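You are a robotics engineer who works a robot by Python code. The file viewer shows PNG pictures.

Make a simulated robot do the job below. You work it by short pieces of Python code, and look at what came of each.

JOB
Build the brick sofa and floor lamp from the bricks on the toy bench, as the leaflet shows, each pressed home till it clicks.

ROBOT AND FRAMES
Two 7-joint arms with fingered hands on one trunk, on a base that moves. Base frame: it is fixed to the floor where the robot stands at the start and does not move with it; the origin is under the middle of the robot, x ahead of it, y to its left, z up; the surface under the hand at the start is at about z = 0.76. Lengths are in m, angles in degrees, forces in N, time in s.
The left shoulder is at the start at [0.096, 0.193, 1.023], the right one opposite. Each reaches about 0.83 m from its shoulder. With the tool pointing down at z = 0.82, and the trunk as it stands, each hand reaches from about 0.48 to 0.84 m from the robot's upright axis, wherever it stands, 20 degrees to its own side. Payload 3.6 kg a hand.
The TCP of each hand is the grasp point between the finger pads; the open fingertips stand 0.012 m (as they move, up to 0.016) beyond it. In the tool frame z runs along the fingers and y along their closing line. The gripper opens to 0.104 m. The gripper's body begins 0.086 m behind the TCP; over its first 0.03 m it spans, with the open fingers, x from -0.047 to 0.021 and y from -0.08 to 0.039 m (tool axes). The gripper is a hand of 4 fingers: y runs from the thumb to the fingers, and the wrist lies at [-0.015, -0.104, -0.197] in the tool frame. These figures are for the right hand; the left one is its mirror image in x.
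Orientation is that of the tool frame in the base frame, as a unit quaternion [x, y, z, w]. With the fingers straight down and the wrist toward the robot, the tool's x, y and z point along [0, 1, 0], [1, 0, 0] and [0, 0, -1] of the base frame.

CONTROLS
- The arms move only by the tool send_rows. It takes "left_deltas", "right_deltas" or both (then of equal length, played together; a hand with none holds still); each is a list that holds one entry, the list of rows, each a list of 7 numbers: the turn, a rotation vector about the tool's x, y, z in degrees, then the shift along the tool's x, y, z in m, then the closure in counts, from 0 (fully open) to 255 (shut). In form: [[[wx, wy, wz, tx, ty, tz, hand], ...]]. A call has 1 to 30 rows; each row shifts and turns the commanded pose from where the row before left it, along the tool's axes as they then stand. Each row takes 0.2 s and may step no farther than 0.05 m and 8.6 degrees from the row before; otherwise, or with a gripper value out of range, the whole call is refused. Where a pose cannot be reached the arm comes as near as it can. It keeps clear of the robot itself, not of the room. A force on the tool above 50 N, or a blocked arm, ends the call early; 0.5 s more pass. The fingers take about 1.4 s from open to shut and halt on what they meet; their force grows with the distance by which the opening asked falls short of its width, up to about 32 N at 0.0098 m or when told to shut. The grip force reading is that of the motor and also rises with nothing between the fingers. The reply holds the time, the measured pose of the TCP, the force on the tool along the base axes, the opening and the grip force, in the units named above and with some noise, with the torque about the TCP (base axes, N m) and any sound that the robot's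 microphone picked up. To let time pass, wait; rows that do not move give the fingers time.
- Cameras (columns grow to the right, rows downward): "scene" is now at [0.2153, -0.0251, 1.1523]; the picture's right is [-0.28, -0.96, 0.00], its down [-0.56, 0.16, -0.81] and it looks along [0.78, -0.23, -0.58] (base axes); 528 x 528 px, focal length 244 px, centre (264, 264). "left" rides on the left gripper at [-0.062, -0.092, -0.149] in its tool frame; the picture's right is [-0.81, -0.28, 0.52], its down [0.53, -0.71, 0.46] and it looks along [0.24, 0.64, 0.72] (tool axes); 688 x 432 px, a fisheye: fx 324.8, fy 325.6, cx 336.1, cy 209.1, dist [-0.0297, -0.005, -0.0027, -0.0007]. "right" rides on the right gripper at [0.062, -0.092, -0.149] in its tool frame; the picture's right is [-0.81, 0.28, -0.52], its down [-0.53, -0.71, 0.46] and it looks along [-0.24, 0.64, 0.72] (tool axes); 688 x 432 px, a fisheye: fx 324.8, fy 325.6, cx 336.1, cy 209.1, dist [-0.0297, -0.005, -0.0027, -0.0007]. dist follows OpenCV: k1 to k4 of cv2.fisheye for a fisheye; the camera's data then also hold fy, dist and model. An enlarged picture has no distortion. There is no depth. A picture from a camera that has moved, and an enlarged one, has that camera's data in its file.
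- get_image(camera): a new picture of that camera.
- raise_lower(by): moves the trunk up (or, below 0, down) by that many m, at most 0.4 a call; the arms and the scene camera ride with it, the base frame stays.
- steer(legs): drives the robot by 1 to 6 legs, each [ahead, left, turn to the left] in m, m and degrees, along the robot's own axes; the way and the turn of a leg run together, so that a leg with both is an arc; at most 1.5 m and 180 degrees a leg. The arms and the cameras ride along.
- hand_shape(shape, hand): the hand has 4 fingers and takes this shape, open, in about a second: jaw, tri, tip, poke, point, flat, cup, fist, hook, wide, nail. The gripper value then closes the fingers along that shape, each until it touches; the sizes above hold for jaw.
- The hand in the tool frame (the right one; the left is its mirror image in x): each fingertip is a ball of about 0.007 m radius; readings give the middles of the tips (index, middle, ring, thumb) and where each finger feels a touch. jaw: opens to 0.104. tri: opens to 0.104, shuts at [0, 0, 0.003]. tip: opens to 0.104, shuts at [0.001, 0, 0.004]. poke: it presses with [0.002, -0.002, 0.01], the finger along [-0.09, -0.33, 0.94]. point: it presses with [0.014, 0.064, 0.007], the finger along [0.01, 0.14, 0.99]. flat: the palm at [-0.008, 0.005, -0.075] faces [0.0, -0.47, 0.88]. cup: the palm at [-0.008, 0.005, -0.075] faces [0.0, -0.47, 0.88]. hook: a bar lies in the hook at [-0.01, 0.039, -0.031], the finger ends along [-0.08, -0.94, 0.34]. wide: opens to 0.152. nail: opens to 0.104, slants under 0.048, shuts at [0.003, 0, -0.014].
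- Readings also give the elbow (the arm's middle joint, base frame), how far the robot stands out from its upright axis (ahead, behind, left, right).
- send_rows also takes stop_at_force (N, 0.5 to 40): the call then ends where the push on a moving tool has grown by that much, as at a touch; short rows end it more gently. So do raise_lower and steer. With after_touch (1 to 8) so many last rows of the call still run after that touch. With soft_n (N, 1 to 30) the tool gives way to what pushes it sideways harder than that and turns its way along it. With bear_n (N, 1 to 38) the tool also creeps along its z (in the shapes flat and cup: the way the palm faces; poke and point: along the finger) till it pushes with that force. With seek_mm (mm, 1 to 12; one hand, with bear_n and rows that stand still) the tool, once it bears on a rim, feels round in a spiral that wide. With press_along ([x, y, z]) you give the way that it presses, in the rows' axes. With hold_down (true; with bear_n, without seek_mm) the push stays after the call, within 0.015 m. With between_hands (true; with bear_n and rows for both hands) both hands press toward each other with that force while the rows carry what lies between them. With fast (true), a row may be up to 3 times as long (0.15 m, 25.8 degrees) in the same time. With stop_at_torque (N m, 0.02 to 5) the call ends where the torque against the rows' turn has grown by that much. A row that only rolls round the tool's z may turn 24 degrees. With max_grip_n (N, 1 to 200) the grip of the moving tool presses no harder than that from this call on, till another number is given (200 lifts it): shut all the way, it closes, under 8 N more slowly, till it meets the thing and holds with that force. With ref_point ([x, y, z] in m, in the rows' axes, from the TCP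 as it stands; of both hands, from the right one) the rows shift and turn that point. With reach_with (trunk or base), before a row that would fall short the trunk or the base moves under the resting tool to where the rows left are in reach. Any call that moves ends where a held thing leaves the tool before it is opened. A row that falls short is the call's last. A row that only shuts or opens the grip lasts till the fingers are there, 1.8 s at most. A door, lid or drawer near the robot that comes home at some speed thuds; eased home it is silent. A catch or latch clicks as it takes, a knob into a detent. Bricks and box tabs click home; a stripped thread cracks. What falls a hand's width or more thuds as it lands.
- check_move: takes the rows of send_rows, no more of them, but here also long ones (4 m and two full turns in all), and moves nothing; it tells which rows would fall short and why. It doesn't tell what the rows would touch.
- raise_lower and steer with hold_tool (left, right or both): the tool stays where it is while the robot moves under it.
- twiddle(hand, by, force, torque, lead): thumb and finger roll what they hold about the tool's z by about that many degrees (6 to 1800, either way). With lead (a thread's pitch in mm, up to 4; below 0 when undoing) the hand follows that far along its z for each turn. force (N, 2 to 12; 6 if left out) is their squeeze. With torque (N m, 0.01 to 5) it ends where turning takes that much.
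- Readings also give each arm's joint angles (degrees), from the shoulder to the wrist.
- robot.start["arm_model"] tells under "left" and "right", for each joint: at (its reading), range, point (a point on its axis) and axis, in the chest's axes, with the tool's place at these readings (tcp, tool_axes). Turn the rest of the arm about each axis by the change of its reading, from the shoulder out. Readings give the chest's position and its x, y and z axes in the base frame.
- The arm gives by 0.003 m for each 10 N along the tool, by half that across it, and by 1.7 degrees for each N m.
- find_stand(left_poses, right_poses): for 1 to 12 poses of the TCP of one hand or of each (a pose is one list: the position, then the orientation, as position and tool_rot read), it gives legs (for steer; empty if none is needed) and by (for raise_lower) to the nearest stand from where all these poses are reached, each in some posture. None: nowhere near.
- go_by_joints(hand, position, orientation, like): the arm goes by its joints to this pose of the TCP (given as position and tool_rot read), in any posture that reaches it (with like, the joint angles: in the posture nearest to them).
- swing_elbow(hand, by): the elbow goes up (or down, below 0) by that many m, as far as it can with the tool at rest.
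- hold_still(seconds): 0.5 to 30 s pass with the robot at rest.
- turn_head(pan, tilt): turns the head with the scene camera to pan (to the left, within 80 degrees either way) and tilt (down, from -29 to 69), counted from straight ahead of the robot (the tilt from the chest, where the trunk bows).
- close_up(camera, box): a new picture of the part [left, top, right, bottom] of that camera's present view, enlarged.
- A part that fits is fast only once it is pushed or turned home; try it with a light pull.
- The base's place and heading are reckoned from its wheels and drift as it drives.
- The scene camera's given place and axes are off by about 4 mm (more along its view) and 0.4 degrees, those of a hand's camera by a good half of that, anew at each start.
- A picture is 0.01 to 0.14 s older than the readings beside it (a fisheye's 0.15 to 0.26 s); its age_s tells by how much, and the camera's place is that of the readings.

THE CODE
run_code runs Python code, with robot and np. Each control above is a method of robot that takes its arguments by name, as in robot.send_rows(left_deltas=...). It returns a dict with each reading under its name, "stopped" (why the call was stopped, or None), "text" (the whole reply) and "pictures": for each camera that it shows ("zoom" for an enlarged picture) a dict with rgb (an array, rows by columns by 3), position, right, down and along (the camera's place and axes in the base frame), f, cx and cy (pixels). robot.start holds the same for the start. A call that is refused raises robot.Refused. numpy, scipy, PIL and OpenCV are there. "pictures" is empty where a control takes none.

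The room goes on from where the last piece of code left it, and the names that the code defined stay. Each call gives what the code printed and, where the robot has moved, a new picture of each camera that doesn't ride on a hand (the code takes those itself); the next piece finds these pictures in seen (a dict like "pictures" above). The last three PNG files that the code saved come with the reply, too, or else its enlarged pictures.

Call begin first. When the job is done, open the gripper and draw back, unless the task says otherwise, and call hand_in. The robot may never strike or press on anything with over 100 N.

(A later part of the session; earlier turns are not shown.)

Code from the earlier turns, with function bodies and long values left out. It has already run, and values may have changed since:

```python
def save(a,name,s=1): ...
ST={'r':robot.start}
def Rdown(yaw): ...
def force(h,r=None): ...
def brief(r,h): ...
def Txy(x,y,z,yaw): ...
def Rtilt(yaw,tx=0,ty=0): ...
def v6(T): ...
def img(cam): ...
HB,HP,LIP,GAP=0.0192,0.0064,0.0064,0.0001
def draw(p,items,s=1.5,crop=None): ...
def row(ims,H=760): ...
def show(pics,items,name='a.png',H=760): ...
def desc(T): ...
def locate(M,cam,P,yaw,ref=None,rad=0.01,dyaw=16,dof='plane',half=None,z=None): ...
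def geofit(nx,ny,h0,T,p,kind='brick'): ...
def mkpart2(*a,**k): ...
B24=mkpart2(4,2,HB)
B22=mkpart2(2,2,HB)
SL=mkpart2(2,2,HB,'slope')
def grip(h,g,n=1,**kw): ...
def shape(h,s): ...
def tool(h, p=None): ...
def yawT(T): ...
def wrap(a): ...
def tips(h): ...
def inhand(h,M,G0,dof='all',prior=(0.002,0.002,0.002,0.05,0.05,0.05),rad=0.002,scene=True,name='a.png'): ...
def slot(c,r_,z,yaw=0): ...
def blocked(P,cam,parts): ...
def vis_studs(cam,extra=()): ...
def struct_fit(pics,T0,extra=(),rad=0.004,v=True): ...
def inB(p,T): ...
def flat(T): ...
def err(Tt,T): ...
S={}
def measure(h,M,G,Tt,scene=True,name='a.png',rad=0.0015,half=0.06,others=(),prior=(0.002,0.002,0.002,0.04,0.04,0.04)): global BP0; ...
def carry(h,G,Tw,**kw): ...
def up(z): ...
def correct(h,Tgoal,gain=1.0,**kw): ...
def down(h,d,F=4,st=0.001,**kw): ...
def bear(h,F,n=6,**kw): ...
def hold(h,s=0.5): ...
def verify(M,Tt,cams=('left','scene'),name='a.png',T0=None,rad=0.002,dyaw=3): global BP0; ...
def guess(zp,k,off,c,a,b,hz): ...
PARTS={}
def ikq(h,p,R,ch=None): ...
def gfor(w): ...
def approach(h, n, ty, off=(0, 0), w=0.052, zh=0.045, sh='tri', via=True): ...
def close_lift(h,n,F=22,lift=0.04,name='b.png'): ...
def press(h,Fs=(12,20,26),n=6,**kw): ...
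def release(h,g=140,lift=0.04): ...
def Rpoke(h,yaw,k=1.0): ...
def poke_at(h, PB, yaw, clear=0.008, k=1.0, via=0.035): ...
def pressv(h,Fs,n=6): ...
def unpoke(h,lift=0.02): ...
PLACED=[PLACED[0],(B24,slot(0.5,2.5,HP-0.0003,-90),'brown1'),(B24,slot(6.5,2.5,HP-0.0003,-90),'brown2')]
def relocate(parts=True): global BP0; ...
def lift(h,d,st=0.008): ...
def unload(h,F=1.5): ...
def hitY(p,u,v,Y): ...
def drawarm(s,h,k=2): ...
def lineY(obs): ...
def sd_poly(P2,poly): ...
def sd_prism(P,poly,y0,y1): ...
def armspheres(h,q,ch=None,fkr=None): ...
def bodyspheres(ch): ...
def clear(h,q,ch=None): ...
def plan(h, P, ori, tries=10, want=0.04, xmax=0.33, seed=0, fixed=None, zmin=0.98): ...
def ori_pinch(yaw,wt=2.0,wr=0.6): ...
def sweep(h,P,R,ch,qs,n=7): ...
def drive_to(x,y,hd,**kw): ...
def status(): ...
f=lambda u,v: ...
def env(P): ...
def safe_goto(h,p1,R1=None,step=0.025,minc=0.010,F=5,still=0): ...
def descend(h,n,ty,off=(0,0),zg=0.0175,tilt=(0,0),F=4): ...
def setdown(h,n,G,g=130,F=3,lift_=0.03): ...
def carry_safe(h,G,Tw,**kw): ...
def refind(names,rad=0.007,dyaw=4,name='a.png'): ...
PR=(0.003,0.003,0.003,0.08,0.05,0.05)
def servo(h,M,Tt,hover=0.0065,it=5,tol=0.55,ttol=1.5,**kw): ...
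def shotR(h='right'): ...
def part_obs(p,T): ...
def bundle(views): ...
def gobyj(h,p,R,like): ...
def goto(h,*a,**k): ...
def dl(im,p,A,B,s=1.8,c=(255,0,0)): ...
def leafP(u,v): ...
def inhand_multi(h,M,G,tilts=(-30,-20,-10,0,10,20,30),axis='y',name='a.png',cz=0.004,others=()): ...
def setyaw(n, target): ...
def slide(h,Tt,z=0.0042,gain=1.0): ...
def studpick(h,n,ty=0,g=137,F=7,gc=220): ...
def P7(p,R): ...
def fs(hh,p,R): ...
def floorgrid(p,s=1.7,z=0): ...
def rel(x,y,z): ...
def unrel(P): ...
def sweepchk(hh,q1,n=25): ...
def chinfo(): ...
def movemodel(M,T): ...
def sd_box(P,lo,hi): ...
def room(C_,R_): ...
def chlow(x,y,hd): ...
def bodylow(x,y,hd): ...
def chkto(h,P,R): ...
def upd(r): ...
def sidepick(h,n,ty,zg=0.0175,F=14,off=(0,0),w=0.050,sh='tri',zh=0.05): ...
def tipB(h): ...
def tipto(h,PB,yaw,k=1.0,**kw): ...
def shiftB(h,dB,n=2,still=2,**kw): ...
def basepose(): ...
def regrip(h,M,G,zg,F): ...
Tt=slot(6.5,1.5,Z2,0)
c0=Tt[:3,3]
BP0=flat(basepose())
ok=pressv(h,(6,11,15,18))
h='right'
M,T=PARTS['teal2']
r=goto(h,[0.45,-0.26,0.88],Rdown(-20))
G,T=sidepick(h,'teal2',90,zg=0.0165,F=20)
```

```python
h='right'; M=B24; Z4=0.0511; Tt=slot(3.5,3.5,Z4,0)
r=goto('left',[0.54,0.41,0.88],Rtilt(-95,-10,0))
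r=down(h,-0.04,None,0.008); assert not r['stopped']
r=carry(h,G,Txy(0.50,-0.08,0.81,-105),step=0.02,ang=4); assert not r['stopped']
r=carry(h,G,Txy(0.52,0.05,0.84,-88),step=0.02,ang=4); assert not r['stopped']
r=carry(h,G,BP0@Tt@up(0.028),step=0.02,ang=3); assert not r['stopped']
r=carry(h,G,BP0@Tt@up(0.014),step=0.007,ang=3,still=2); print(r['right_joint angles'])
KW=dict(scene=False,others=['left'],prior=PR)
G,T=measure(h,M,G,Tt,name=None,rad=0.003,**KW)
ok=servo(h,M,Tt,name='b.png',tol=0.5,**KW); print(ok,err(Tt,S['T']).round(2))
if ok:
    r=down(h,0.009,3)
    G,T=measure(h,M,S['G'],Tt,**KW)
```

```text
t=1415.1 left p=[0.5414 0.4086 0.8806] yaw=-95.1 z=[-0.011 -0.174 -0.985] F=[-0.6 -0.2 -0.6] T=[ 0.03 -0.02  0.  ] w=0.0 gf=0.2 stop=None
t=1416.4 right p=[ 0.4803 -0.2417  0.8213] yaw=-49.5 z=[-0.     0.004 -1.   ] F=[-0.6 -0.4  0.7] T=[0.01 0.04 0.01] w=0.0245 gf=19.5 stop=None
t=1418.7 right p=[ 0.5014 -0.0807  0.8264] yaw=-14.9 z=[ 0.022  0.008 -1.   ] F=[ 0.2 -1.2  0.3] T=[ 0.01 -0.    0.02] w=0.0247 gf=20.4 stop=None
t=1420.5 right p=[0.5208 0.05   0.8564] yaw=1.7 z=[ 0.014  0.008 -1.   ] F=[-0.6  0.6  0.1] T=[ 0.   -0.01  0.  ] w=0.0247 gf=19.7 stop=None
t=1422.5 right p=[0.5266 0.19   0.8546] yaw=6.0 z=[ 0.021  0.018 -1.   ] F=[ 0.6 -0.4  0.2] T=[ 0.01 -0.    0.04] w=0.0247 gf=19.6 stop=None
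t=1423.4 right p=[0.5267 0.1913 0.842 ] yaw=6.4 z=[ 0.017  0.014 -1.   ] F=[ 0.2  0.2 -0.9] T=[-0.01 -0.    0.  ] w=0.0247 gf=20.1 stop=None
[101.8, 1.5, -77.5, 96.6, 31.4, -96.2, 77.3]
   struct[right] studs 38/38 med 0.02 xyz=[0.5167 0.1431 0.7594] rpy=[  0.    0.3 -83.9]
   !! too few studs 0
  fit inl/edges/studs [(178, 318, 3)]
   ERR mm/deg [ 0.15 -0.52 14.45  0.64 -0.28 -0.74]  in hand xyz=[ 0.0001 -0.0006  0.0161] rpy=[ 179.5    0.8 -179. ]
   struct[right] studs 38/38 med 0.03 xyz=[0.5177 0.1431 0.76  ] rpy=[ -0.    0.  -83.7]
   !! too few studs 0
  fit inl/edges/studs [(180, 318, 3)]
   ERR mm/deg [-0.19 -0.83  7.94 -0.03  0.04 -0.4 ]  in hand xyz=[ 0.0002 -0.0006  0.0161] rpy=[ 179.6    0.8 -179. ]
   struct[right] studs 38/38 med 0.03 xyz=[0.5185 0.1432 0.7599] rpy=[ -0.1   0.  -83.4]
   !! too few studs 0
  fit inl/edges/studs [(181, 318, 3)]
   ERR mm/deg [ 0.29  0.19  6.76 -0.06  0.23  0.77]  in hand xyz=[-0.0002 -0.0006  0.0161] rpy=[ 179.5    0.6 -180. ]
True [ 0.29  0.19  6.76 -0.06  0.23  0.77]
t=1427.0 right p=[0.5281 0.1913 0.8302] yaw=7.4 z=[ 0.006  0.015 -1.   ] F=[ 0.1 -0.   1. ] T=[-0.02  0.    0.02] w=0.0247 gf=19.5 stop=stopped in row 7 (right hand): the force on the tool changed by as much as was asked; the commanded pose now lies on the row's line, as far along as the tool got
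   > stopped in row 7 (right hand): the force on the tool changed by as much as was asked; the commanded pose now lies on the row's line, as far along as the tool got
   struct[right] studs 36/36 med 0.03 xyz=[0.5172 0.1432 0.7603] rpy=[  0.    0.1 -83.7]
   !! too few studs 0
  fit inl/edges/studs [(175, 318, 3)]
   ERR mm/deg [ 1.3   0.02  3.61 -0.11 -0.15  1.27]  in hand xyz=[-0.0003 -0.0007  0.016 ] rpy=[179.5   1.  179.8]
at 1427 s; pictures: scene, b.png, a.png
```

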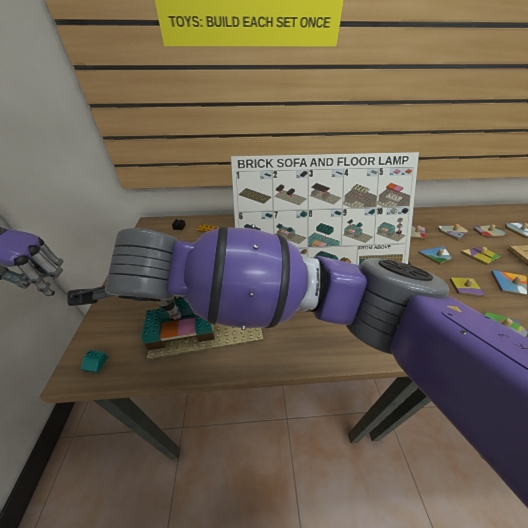

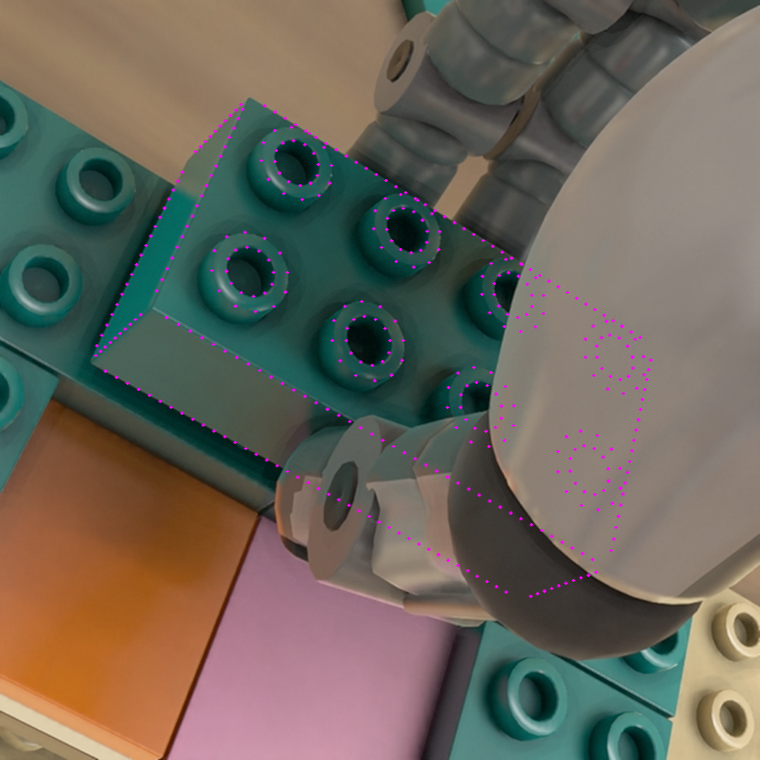

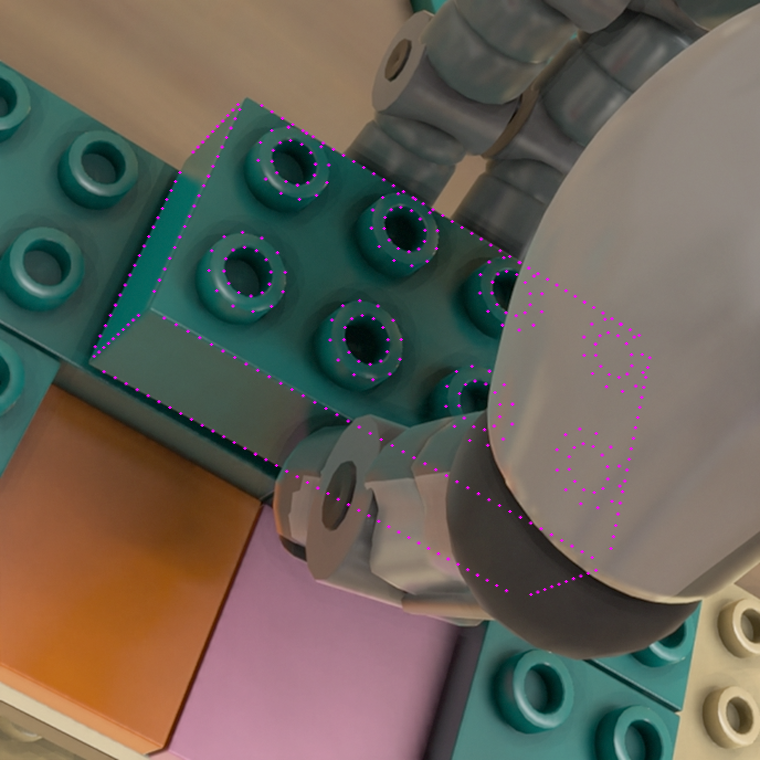

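```python
shape('left','tip'); grip('left',140,2)
G,T=measure(h,M,S['G'],Tt,**KW)
```

```text
struct[right] studs 37/37 med 0.03 xyz=[0.5172 0.1432 0.7603] rpy=[  0.    0.1 -83.7]
   !! too few studs 0
  fit inl/edges/studs [(180, 318, 3)]
   ERR mm/deg [ 1.16 -0.01  3.64 -0.11 -0.15  1.01]  in hand xyz=[-0.0002 -0.0007  0.016 ] rpy=[ 179.5    1.  -179.9]
at 1430 s; pictures: scene, a.png
```

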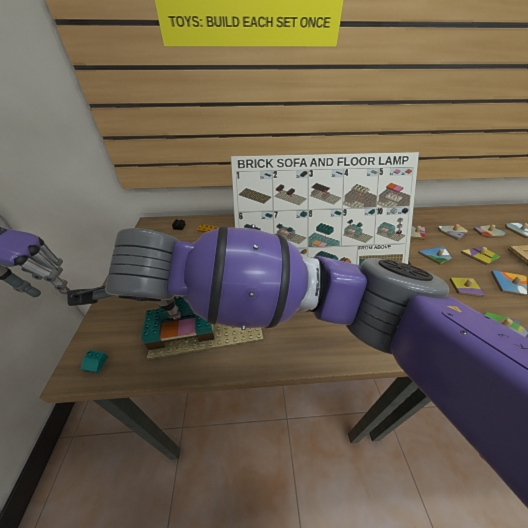

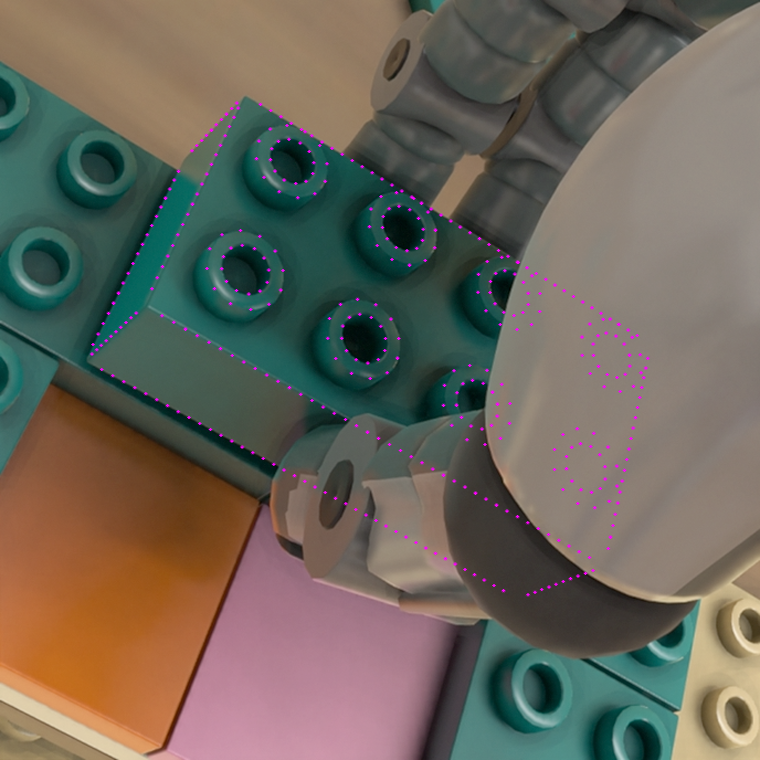

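```python
save(img('left')['rgb'],'c.png',1.3)
r=goto('left',[0.515,0.41,0.85],Rtilt(-92,-14,0),still=2); save(img('left')['rgb'],'b.png',1.3)
G,T=measure(h,M,S['G'],Tt,**KW)
```

```text
t=1430.5 left p=[0.515  0.4099 0.8503] yaw=-91.9 z=[-0.006 -0.245 -0.97 ] F=[-0.8  0.4  0.5] T=[-0.04  0.01  0.01] w=0.0458 gf=0.0 stop=None
   struct[right] studs 38/38 med 0.04 xyz=[0.5174 0.1423 0.7604] rpy=[ -0.    0.  -83.7]
   struct[left] studs 29/29 med 0.05 xyz=[0.5155 0.1424 0.761 ] rpy=[ -0.1  -0.  -83.9]
  fit inl/edges/studs [(181, 318, 3), (115, 241, 3)]
   ERR mm/deg [-0.16 -0.35  3.9   0.07 -0.    0.12]  in hand xyz=[ 0.0002 -0.0009  0.0155] rpy=[ 179.7    0.9 -179. ]
at 1431 s; pictures: scene, c.png, b.png, a.png
```

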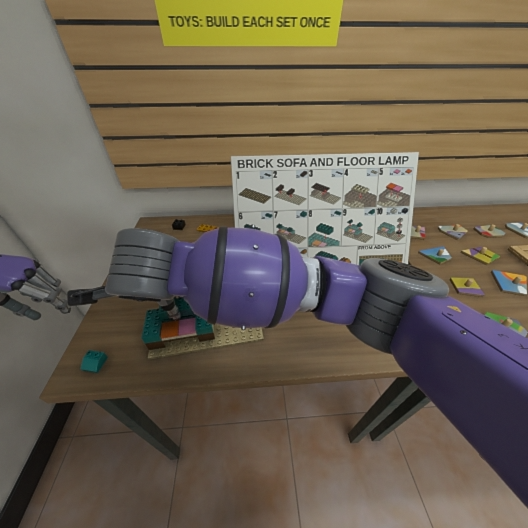

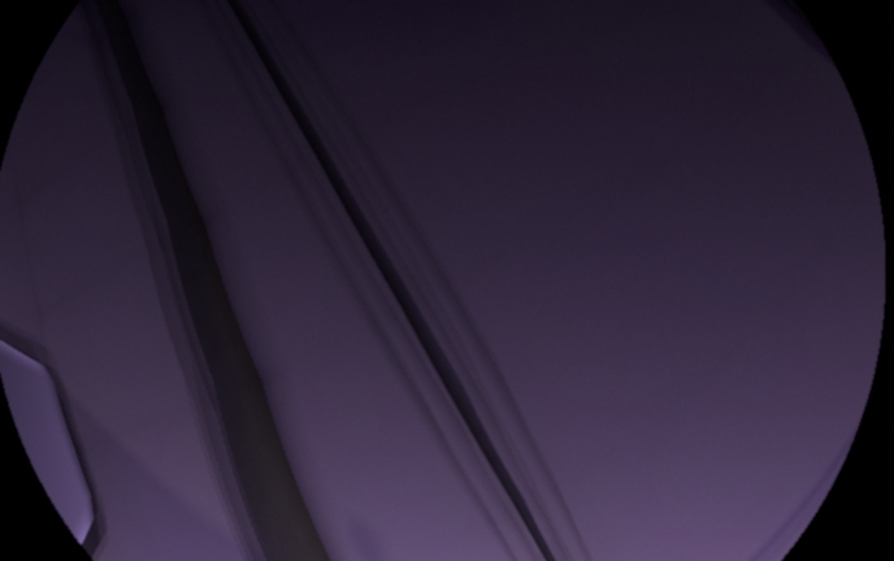

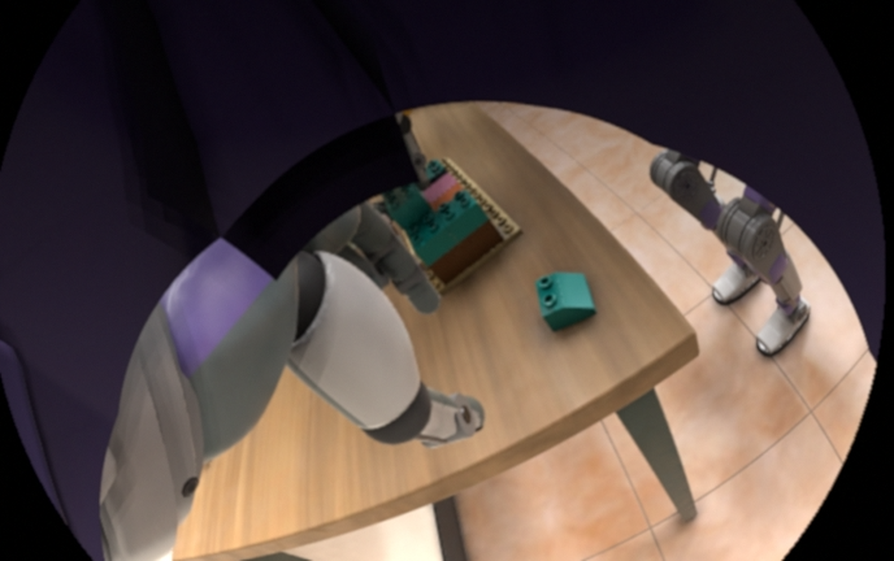

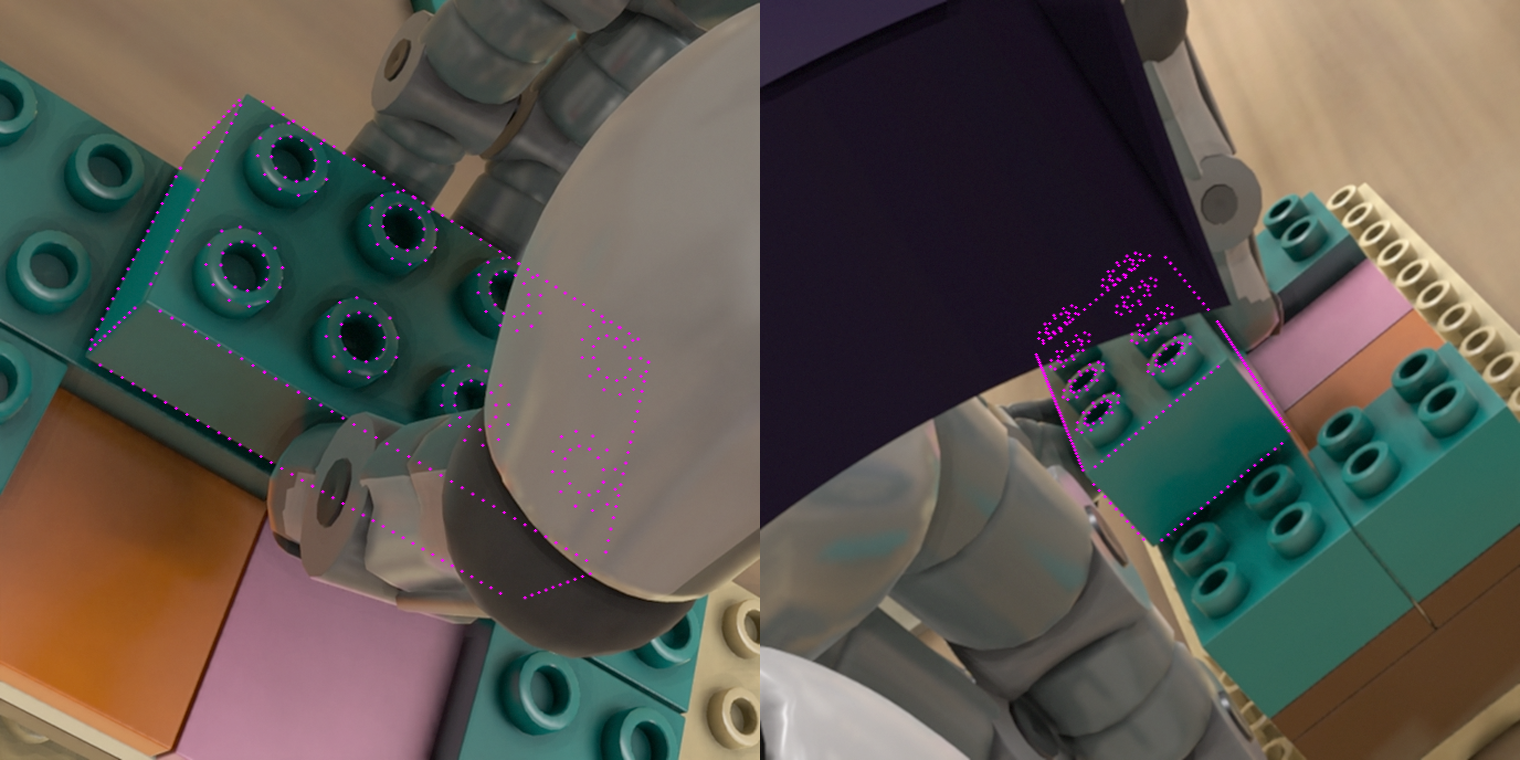

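```python
print(ST['r']['left_joint angles'],force('left'))
r=down(h,0.004,4,0.0007)
r=goto('left',[0.49,0.40,0.86],Rtilt(-80,-8,0),still=2); print(r['left_joint angles']); save(img('left')['rgb'],'b.png',1.2)
G,T=measure(h,M,S['G'],Tt,**KW)
```

```text
[86.1, 60.8, -42.5, 64.4, 120.0, -98.0, -90.6] [-0.7519  0.4179  0.5   ]
t=1432.2 right p=[0.5284 0.1908 0.8316] yaw=7.4 z=[ 0.004  0.016 -1.   ] F=[ 1.2 -0.7  0.5] T=[0.02 0.03 0.  ] w=0.0247 gf=19.7 stop=stopped in row 6 (right hand): the force on the tool changed by as much as was asked; the commanded pose now lies on the row's line, as far along as the tool got
   > stopped in row 6 (right hand): the force on the tool changed by as much as was asked; the commanded pose now lies on the row's line, as far along as the tool got
t=1433.2 left p=[0.4902 0.4005 0.8591] yaw=-79.9 z=[ 0.023 -0.137 -0.99 ] F=[1.4 1.3 0. ] T=[-0.01  0.    0.01] w=0.0458 gf=0.1 stop=None
[77.2, 73.4, -40.2, 86.4, 120.9, -80.9, -74.9]
   struct[right] studs 37/37 med 0.03 xyz=[0.5186 0.1415 0.7608] rpy=[ -0.1  -0.  -83.1]
   struct[left] studs 37/37 med 0.05 xyz=[0.5159 0.1411 0.7589] rpy=[ -0.   -0.  -83.5]
  fit inl/edges/studs [(177, 318, 3), (218, 318, 6)]
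   ERR mm/deg [-0.16 -0.09  3.45 -0.11  0.   -0.18]  in hand xyz=[ 0.0002 -0.001   0.0154] rpy=[ 179.5    0.9 -179.2]
at 1433 s; pictures: scene, b.png, a.png
```

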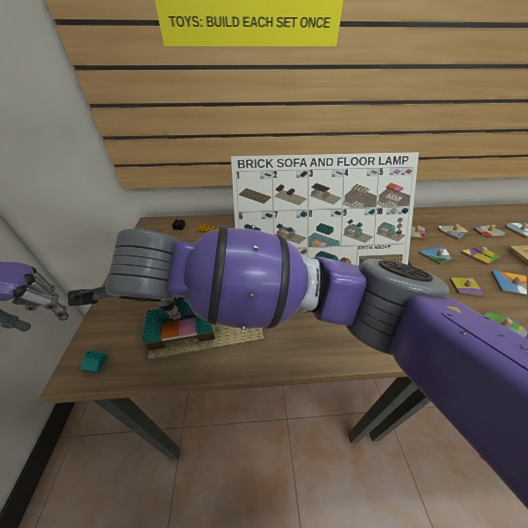

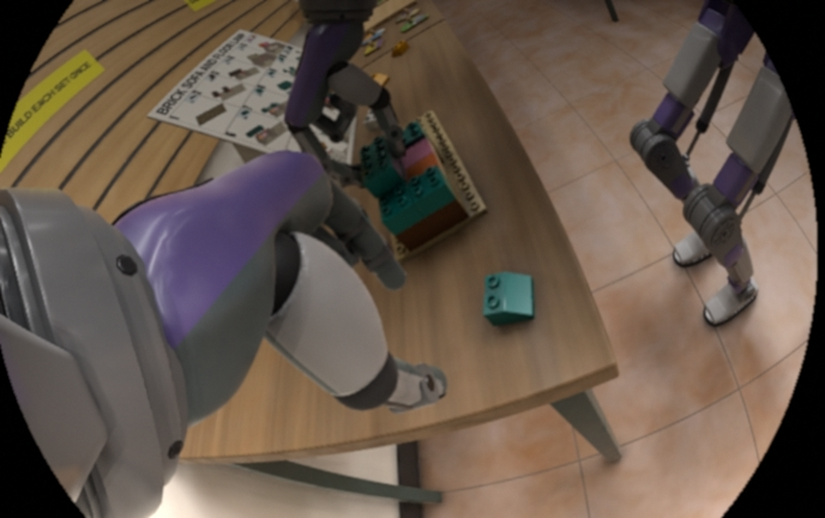

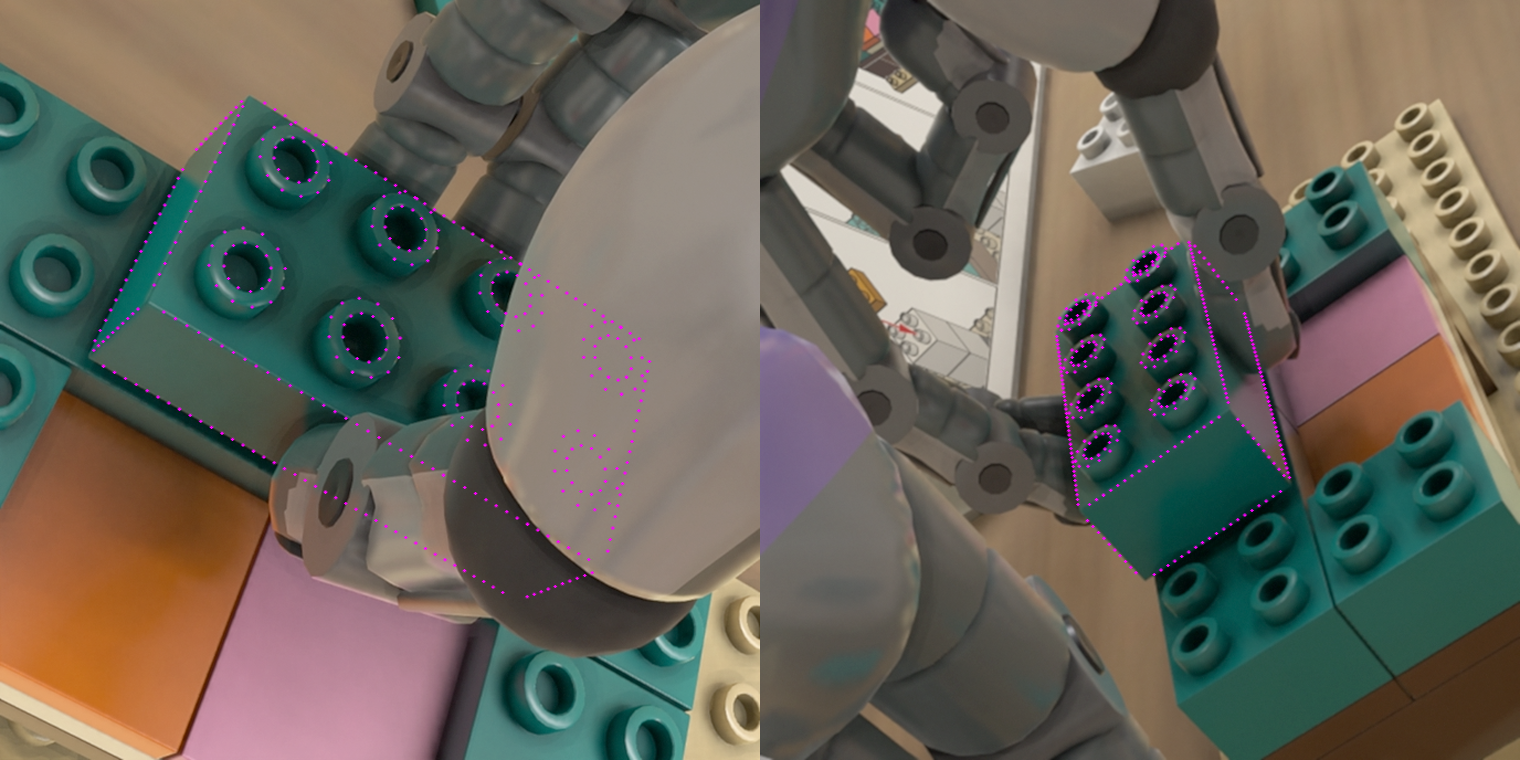

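```python
r=grip(h,255,2,max_grip_n=30); brief(r,h)
ok=pressv(h,(10,18,24,28)); tips(h); print(ok)
T=verify(M,Tt,cams=('right','left'),T0=Tt@up(0 if ok else 0.002),rad=0.001,dyaw=1)
```

```text
t=1433.6 right p=[0.5285 0.1909 0.8314] yaw=7.6 z=[ 0.004  0.016 -1.   ] F=[-0.5  0.5  0.3] T=[0.01 0.02 0.  ] w=0.0237 gf=29.1 stop=None
t=1435.0 right p=[0.5289 0.1921 0.8299] yaw=7.6 z=[ 0.008  0.019 -1.   ] F=[-1.1 -0.6  9.9] T=[0.01 0.06 0.04] w=0.0231 gf=29.6 stop=None
t=1436.5 right p=[0.5297 0.1933 0.8286] yaw=7.4 z=[ 0.011  0.021 -1.   ] F=[-2.9 -2.9 19.6] T=[-0.05  0.1   0.  ] w=0.0232 gf=30.4 stop=None
t=1437.9 right p=[0.5291 0.1919 0.8247] yaw=7.4 z=[ 0.015  0.024 -1.   ] F=[-3.1 -3.  21.6] T=[-0.04  0.08 -0.06] w=0.0236 gf=29.6 stop=None
   > heard: click
   tips [[6.1, 18.3, 3.3], [-9.0, 18.0, 2.8], [-25.1, -4.2, -65.5], [-1.0, -21.5, 1.7]] touch [[0.0068, 0.0141, 0.0029], [-0.0092, 0.0144, 0.0029], None, [-0.0001, -0.0183, 0.0028]]
True
   struct[right] studs 38/38 med 0.03 xyz=[0.5181 0.142  0.759 ] rpy=[  0.    0.  -83.6]
   struct[left] studs 38/38 med 0.08 xyz=[0.5156 0.1416 0.7607] rpy=[ -0.    0.  -83.6]
  fit inl/edges/studs [(157, 318, 3), (187, 318, 6)]
   VERIFY [-0.13 -0.03  0.05 -0.13 -0.02 -0.27]
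at 1438 s; pictures: scene, a.png
```

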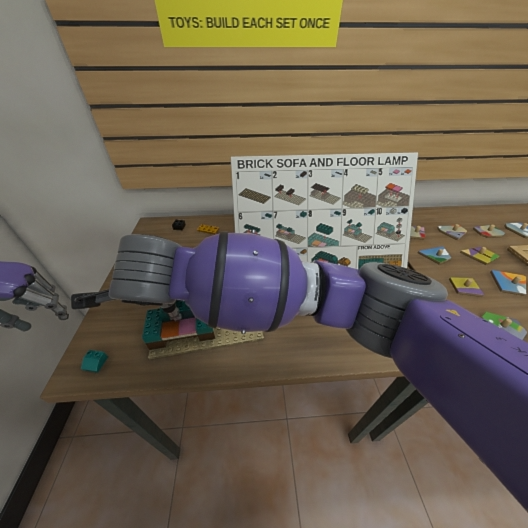

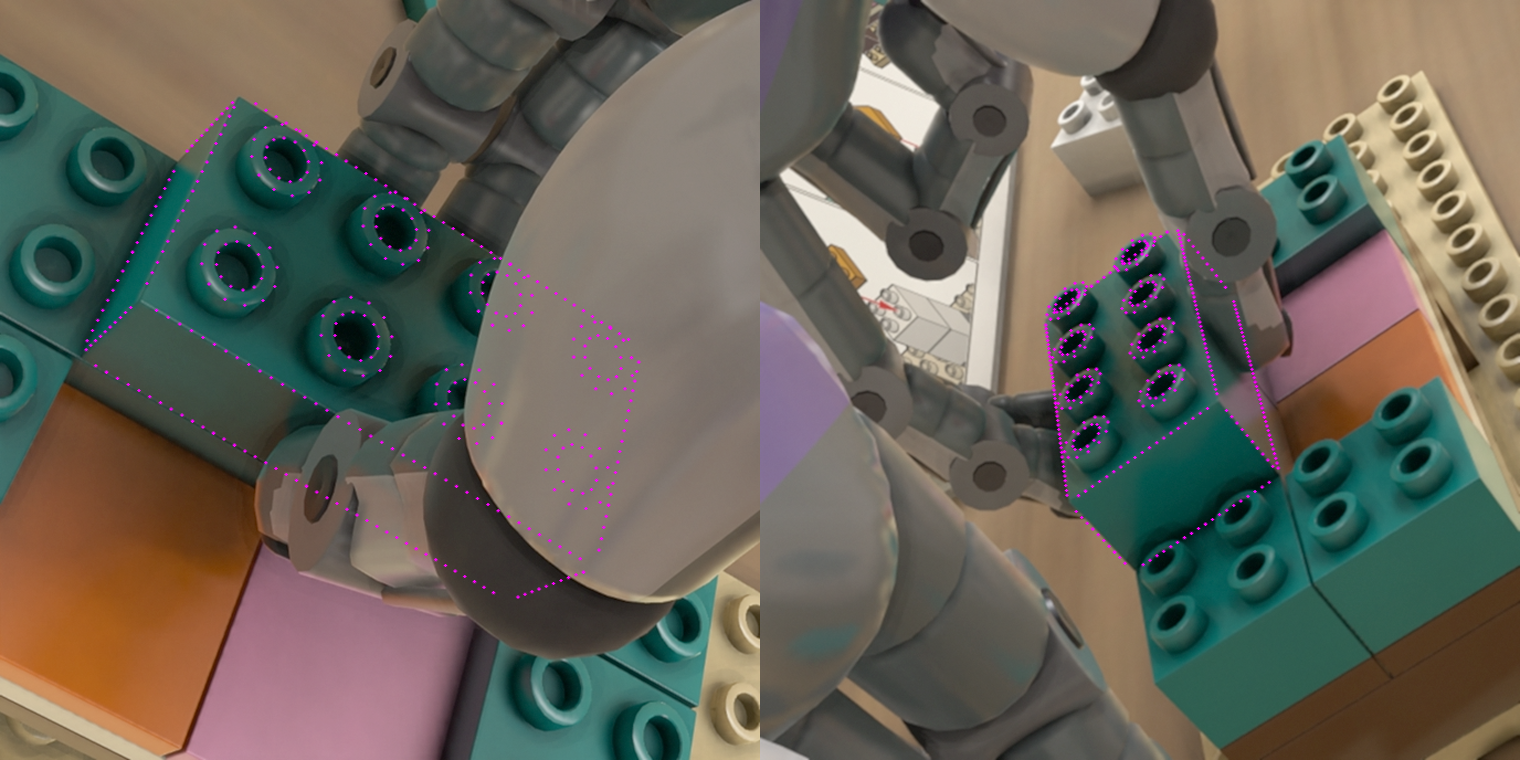

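```python
h='right'
unload(h); r=grip(h,gfor(0.044),3,max_grip_n=20); brief(r,h); r=down(h,-0.012,None,0.003); r=lift(h,0.04)
T=verify(M,Tt,cams=('right','left'),rad=0.001,dyaw=1,name='c.png')
PLACED.append((B24,Tt,'teal2')); PARTS.pop('teal2'); print(LIP)
shape(h,'tip'); grip(h,gfor(0.05),2)
M,T=PARTS['tslope2']; ok=safe_goto(h,[T[0,3],T[1,3],0.875],Rdown(yawT(T)-90),step=0.05); assert ok
G,T=sidepick(h,'tslope2',-90,zg=0.0168,F=14,off=(-0.0015,0),sh='tip')
```

```text
t=1439.1 right p=[0.5299 0.1915 0.8253] yaw=7.3 z=[ 0.006  0.015 -1.   ] F=[ 0.2 -0.   0.1] T=[ 0.02 -0.04 -0.04] w=0.023 gf=29.9 stop=None
t=1440.7 right p=[0.53   0.1915 0.8253] yaw=7.6 z=[ 0.002  0.017 -1.   ] F=[-0.9 -0.2  0.4] T=[0.02 0.01 0.  ] w=0.0454 gf=0.0 stop=None
t=1441.8 right p=[0.529  0.1922 0.8385] yaw=7.6 z=[ 0.002  0.017 -1.   ] F=[ 0.8 -0.4  0.5] T=[ 0.01 -0.02  0.01] w=0.0451 gf=0.1 stop=None
t=1443.3 right p=[0.5285 0.1921 0.8767] yaw=7.6 z=[ 0.002  0.017 -1.   ] F=[ 0.5  1.  -0.6] T=[-0.02 -0.02  0.03] w=0.0451 gf=0.0 stop=None
   struct[right] studs 37/37 med 0.03 xyz=[0.5173 0.1405 0.7645] rpy=[ -0.   -0.  -83.4]
   struct[left] studs 39/39 med 0.05 xyz=[0.5166 0.1422 0.7614] rpy=[ -0.   -0.  -83.6]
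  fit inl/edges/studs [(202, 318, 6), (214, 318, 6)]
   VERIFY [-0.12 -0.27  0.05 -0.63 -0.16 -0.04]
0.0064
t=1453.2 right p=[0.6468 0.1858 0.8747] yaw=43.4 z=[-0.001  0.004 -1.   ] F=[-0.  -0.1  0.9] T=[-0.03  0.02 -0.03] w=0.0494 gf=0.1 stop=None
   worst (0.079, 'h2', 'leaf') q [108.1, 1.8, -67.0, 65.0, 57.3, -67.0, 15.0]
t=1455.1 right p=[0.6492 0.1837 0.8102] yaw=43.4 z=[-0.001 -0.006 -1.   ] F=[ 0.2 -0.9  0.4] T=[ 0.01 -0.    0.02] w=0.0494 gf=0.1 stop=None
  fit inl/edges/studs [(186, 229, 2)]
   xyz=[0.6493 0.1858 0.7597] rpy=[  0.    0.  133.6] 20.0
t=1457.3 right p=[0.6483 0.1839 0.7783] yaw=43.5 z=[ 0.005  0.003 -1.   ] F=[-0.3 -0.1  0.7] T=[-0.01  0.03 -0.02] w=0.0494 gf=0.1 stop=None
t=1457.8 right p=[0.6483 0.1838 0.7785] yaw=43.4 z=[ 0.007  0.005 -1.   ] F=[ 0.2 -0.5 -0.3] T=[-0.01  0.02 -0.04] w=0.0494 gf=0.1 stop=None
  fit inl/edges/studs [(141, 229, 0)]
   world xyz=[0.6498 0.1856 0.7593] rpy=[  0.    0.1 133.9] in hand xyz=[0.0017 0.0007 0.0186] rpy=[-179.5    0.1   -0.5]
   trim [0.1 0.8 1.8]
  fit inl/edges/studs [(148, 229, 0)]
   world xyz=[0.6495 0.186  0.7592] rpy=[  0.1   0.1 134. ] in hand xyz=[ 0.0021 -0.0004  0.0169] rpy=[-179.5    0.    -0.5]
t=1460.9 right p=[0.6504 0.1848 0.7767] yaw=43.4 z=[ 0.007  0.005 -1.   ] F=[ 0.4 -0.1 -0.3] T=[ 0.02 -0.01  0.02] w=0.0258 gf=13.2 stop=None
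   tips [[0.1, 19.1, 3.5], [-8.1, -3.2, -56.0], [-24.8, -6.0, -64.0], [1.0, -22.5, 3.1]] touch [[-0.0002, 0.0148, 0.0045], None, None, [-0.0001, -0.0172, 0.0037]]
t=1461.9 right p=[0.65   0.1857 0.7827] yaw=43.5 z=[ 0.009  0.004 -1.   ] F=[-0.5 -0.   0.8] T=[-0.02 -0.01 -0.03] w=0.0258 gf=13.8 stop=None
  fit inl/edges/studs [(139, 229, 0)]
   world xyz=[0.6505 0.1873 0.7647] rpy=[  0.2  -1.1 133.5] in hand xyz=[0.0021 0.0002 0.0164] rpy=[-179.4    1.2   -0. ]
t=1464.9 right p=[0.6498 0.1856 0.7822] yaw=43.4 z=[ 0.007  0.003 -1.   ] F=[-0.7  0.8  0.9] T=[-0.01 -0.   -0.02] w=0.0268 gf=13.8 stop=None
   tips [[1.5, 18.4, 3.8], [-8.0, -1.3, -57.4], [-25.1, -4.2, -65.0], [-0.9, -21.1, 2.6]] touch [[0.0009, 0.0152, 0.004], None, None, [0.0005, -0.017, 0.0033]]
  fit inl/edges/studs [(152, 229, 0)]
   world xyz=[0.6495 0.1872 0.7646] rpy=[  0.7  -1.4 137.6] in hand xyz=[ 0.0026 -0.0004  0.016 ] rpy=[-178.9    1.5   -4.2]
at 1465 s; pictures: scene, c.png, a.png
```

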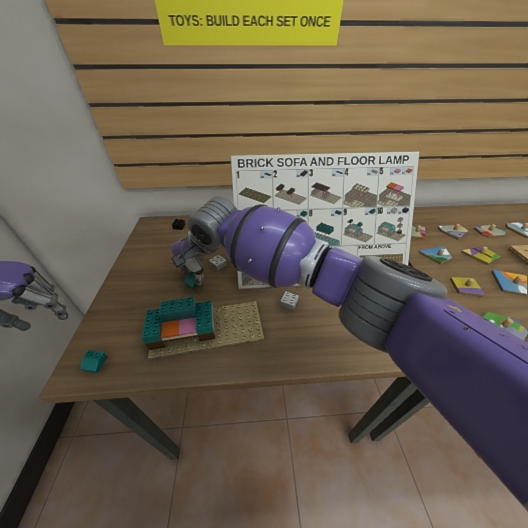

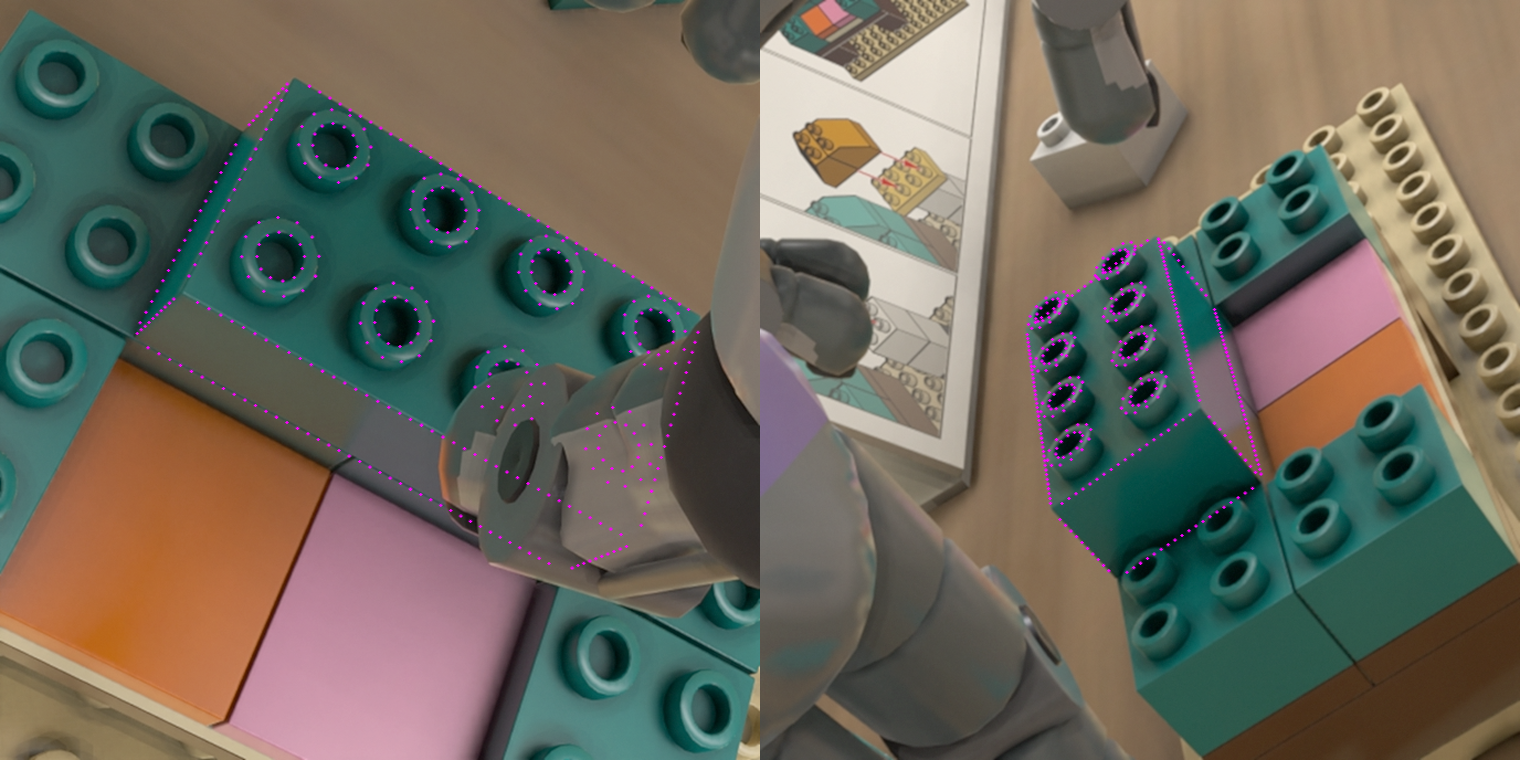

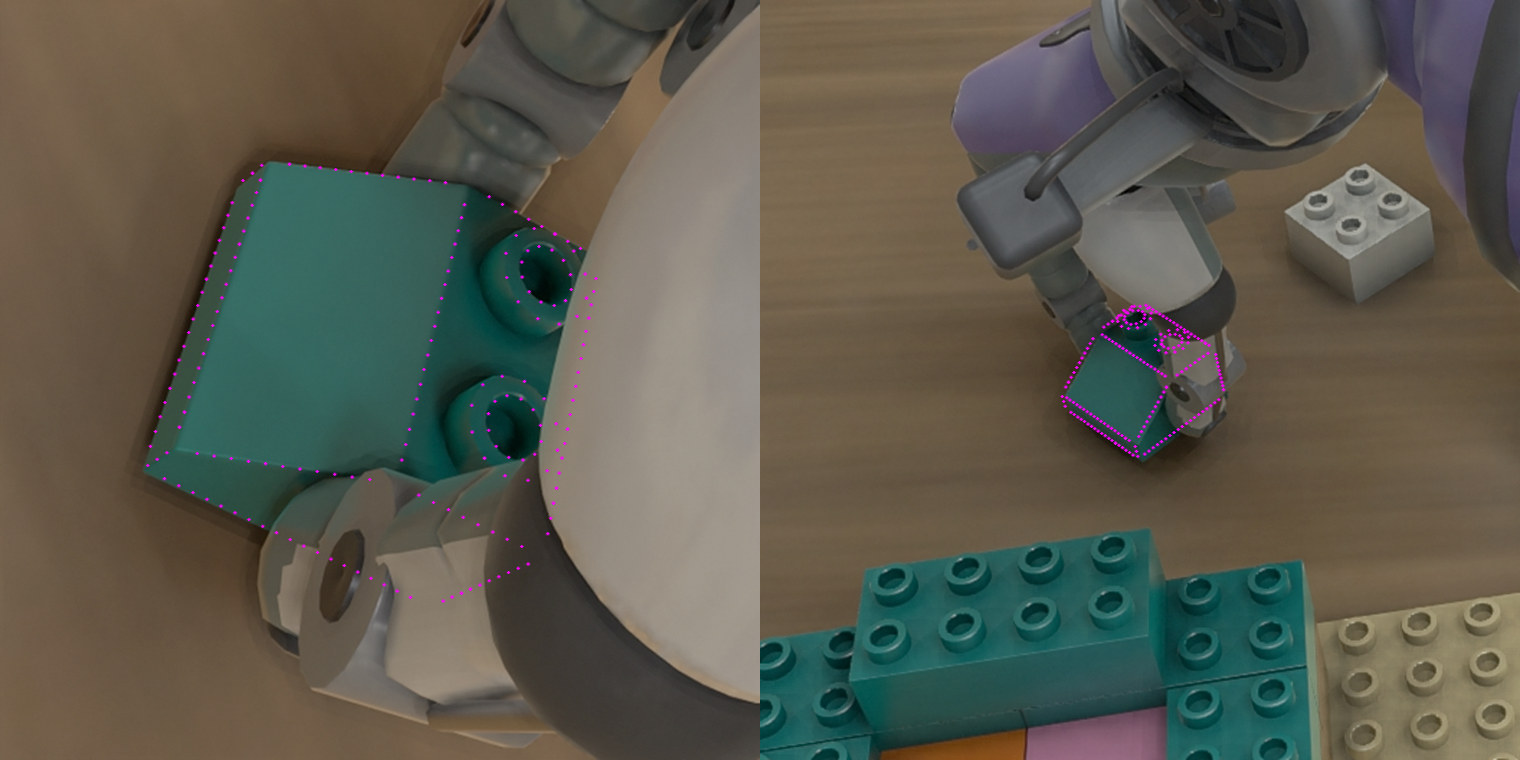

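```python
h='right'; M=SL; Tt=slot(0.5,3.5,Z4,180)
r=down(h,-0.04,None,0.008); assert not r['stopped']
r=carry(h,G,BP0@Txy(-0.01,0.06,0.018,0)@Tt,step=0.015,ang=4); assert not r['stopped']; tips(h)
G,T=inhand(h,M,G,rad=0.002,name=None)
r=carry(h,G,BP0@Txy(-0.005,0.0,0.016,0)@Tt,step=0.01,ang=3,still=2,stop_at_force=3); assert not r['stopped']; tips(h)
G,T=measure(h,M,G,Tt,name='b.png',rad=0.002,**KW)
ok=servo(h,M,Txy(-0.0009,0,0,0)@Tt,hover=0.008,name='a.png',tol=0.5,**KW); print(ok,err(Tt,S['T']).round(2)); tips(h)
```

```text
t=1466.3 right p=[0.6512 0.1853 0.822 ] yaw=43.4 z=[ 0.007  0.005 -1.   ] F=[-0.2  0.5  0.1] T=[-0.01 -0.04  0.  ] w=0.0251 gf=14.3 stop=None
t=1469.0 right p=[0.5793 0.2545 0.8441] yaw=2.4 z=[ 0.023 -0.021 -1.   ] F=[-0.1  0.3  0. ] T=[-0.04 -0.02  0.02] w=0.0251 gf=14.4 stop=None
   tips [[-0.3, 18.6, 4.4], [-8.0, -1.3, -57.4], [-25.1, -4.2, -65.0], [0.0, -22.2, 2.3]] touch [[-0.0004, 0.015, 0.0042], None, None, [0.0002, -0.0169, 0.0033]]
  fit inl/edges/studs [(157, 229, 0)]
   world xyz=[0.5779 0.2566 0.8289] rpy=[-0.6  0.4 92.6] in hand xyz=[ 0.0021 -0.0003  0.0161] rpy=[-179.3    0.7   -0. ]
t=1471.9 right p=[0.521  0.2405 0.8452] yaw=6.3 z=[ 0.015 -0.015 -1.   ] F=[-0.6  0.1 -0.2] T=[ 0.01 -0.   -0.03] w=0.0251 gf=14.2 stop=None
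   tips [[-0.3, 18.6, 4.4], [-8.0, -1.3, -57.4], [-25.1, -4.2, -65.0], [0.0, -22.2, 2.3]] touch [[0.0, 0.0155, 0.0038], None, None, [0.0004, -0.0168, 0.0031]]
   struct[right] studs 16/17 med 0.07 xyz=[0.5186 0.1411 0.7614] rpy=[ -0.1  -0.1 -83.4]
   struct[left] studs 33/33 med 0.08 xyz=[0.5167 0.1422 0.7615] rpy=[ -0.1   0.  -83.6]
  fit inl/edges/studs [(122, 229, 0), (118, 229, 0)]
   ERR mm/deg [-4.62 -1.69 17.47 -0.21 -0.86 -0.36]  in hand xyz=[ 0.0022 -0.0012  0.0153] rpy=[-179.     0.1   -0. ]
   struct[right] studs 17/18 med 0.05 xyz=[0.5177 0.1401 0.7599] rpy=[ -0.   -0.  -83.4]
   struct[left] studs 34/34 med 0.07 xyz=[0.5167 0.1418 0.7614] rpy=[ -0.1   0.  -83.6]
  fit inl/edges/studs [(145, 229, 0), (114, 229, 1)]
   ERR mm/deg [-1.65 -0.57  9.63  0.07 -0.53  0.21]  in hand xyz=[ 0.0022 -0.0009  0.0155] rpy=[-179.2   -0.1   -0.1]
   struct[right] studs 19/20 med 0.05 xyz=[0.5186 0.1409 0.7604] rpy=[  0.   -0.  -83.4]
   struct[left] studs 33/33 med 0.07 xyz=[0.5165 0.1425 0.7616] rpy=[ -0.1   0.  -83.6]
  fit inl/edges/studs [(147, 229, 0), (108, 229, 1)]
   ERR mm/deg [0.3  0.05 8.6  0.2  0.15 0.22]  in hand xyz=[ 0.0023 -0.001   0.0153] rpy=[-179.3    0.1   -0.1]
True [-0.6   0.05  8.6   0.2   0.15  0.22]
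   tips [[-0.3, 18.6, 4.4], [-8.0, -1.3, -57.4], [-25.1, -4.2, -65.0], [0.0, -22.2, 2.3]] touch [[0.0002, 0.0147, 0.0038], None, None, [0.0002, -0.0172, 0.0032]]
at 1474 s; pictures: scene, b.png, a.png
```

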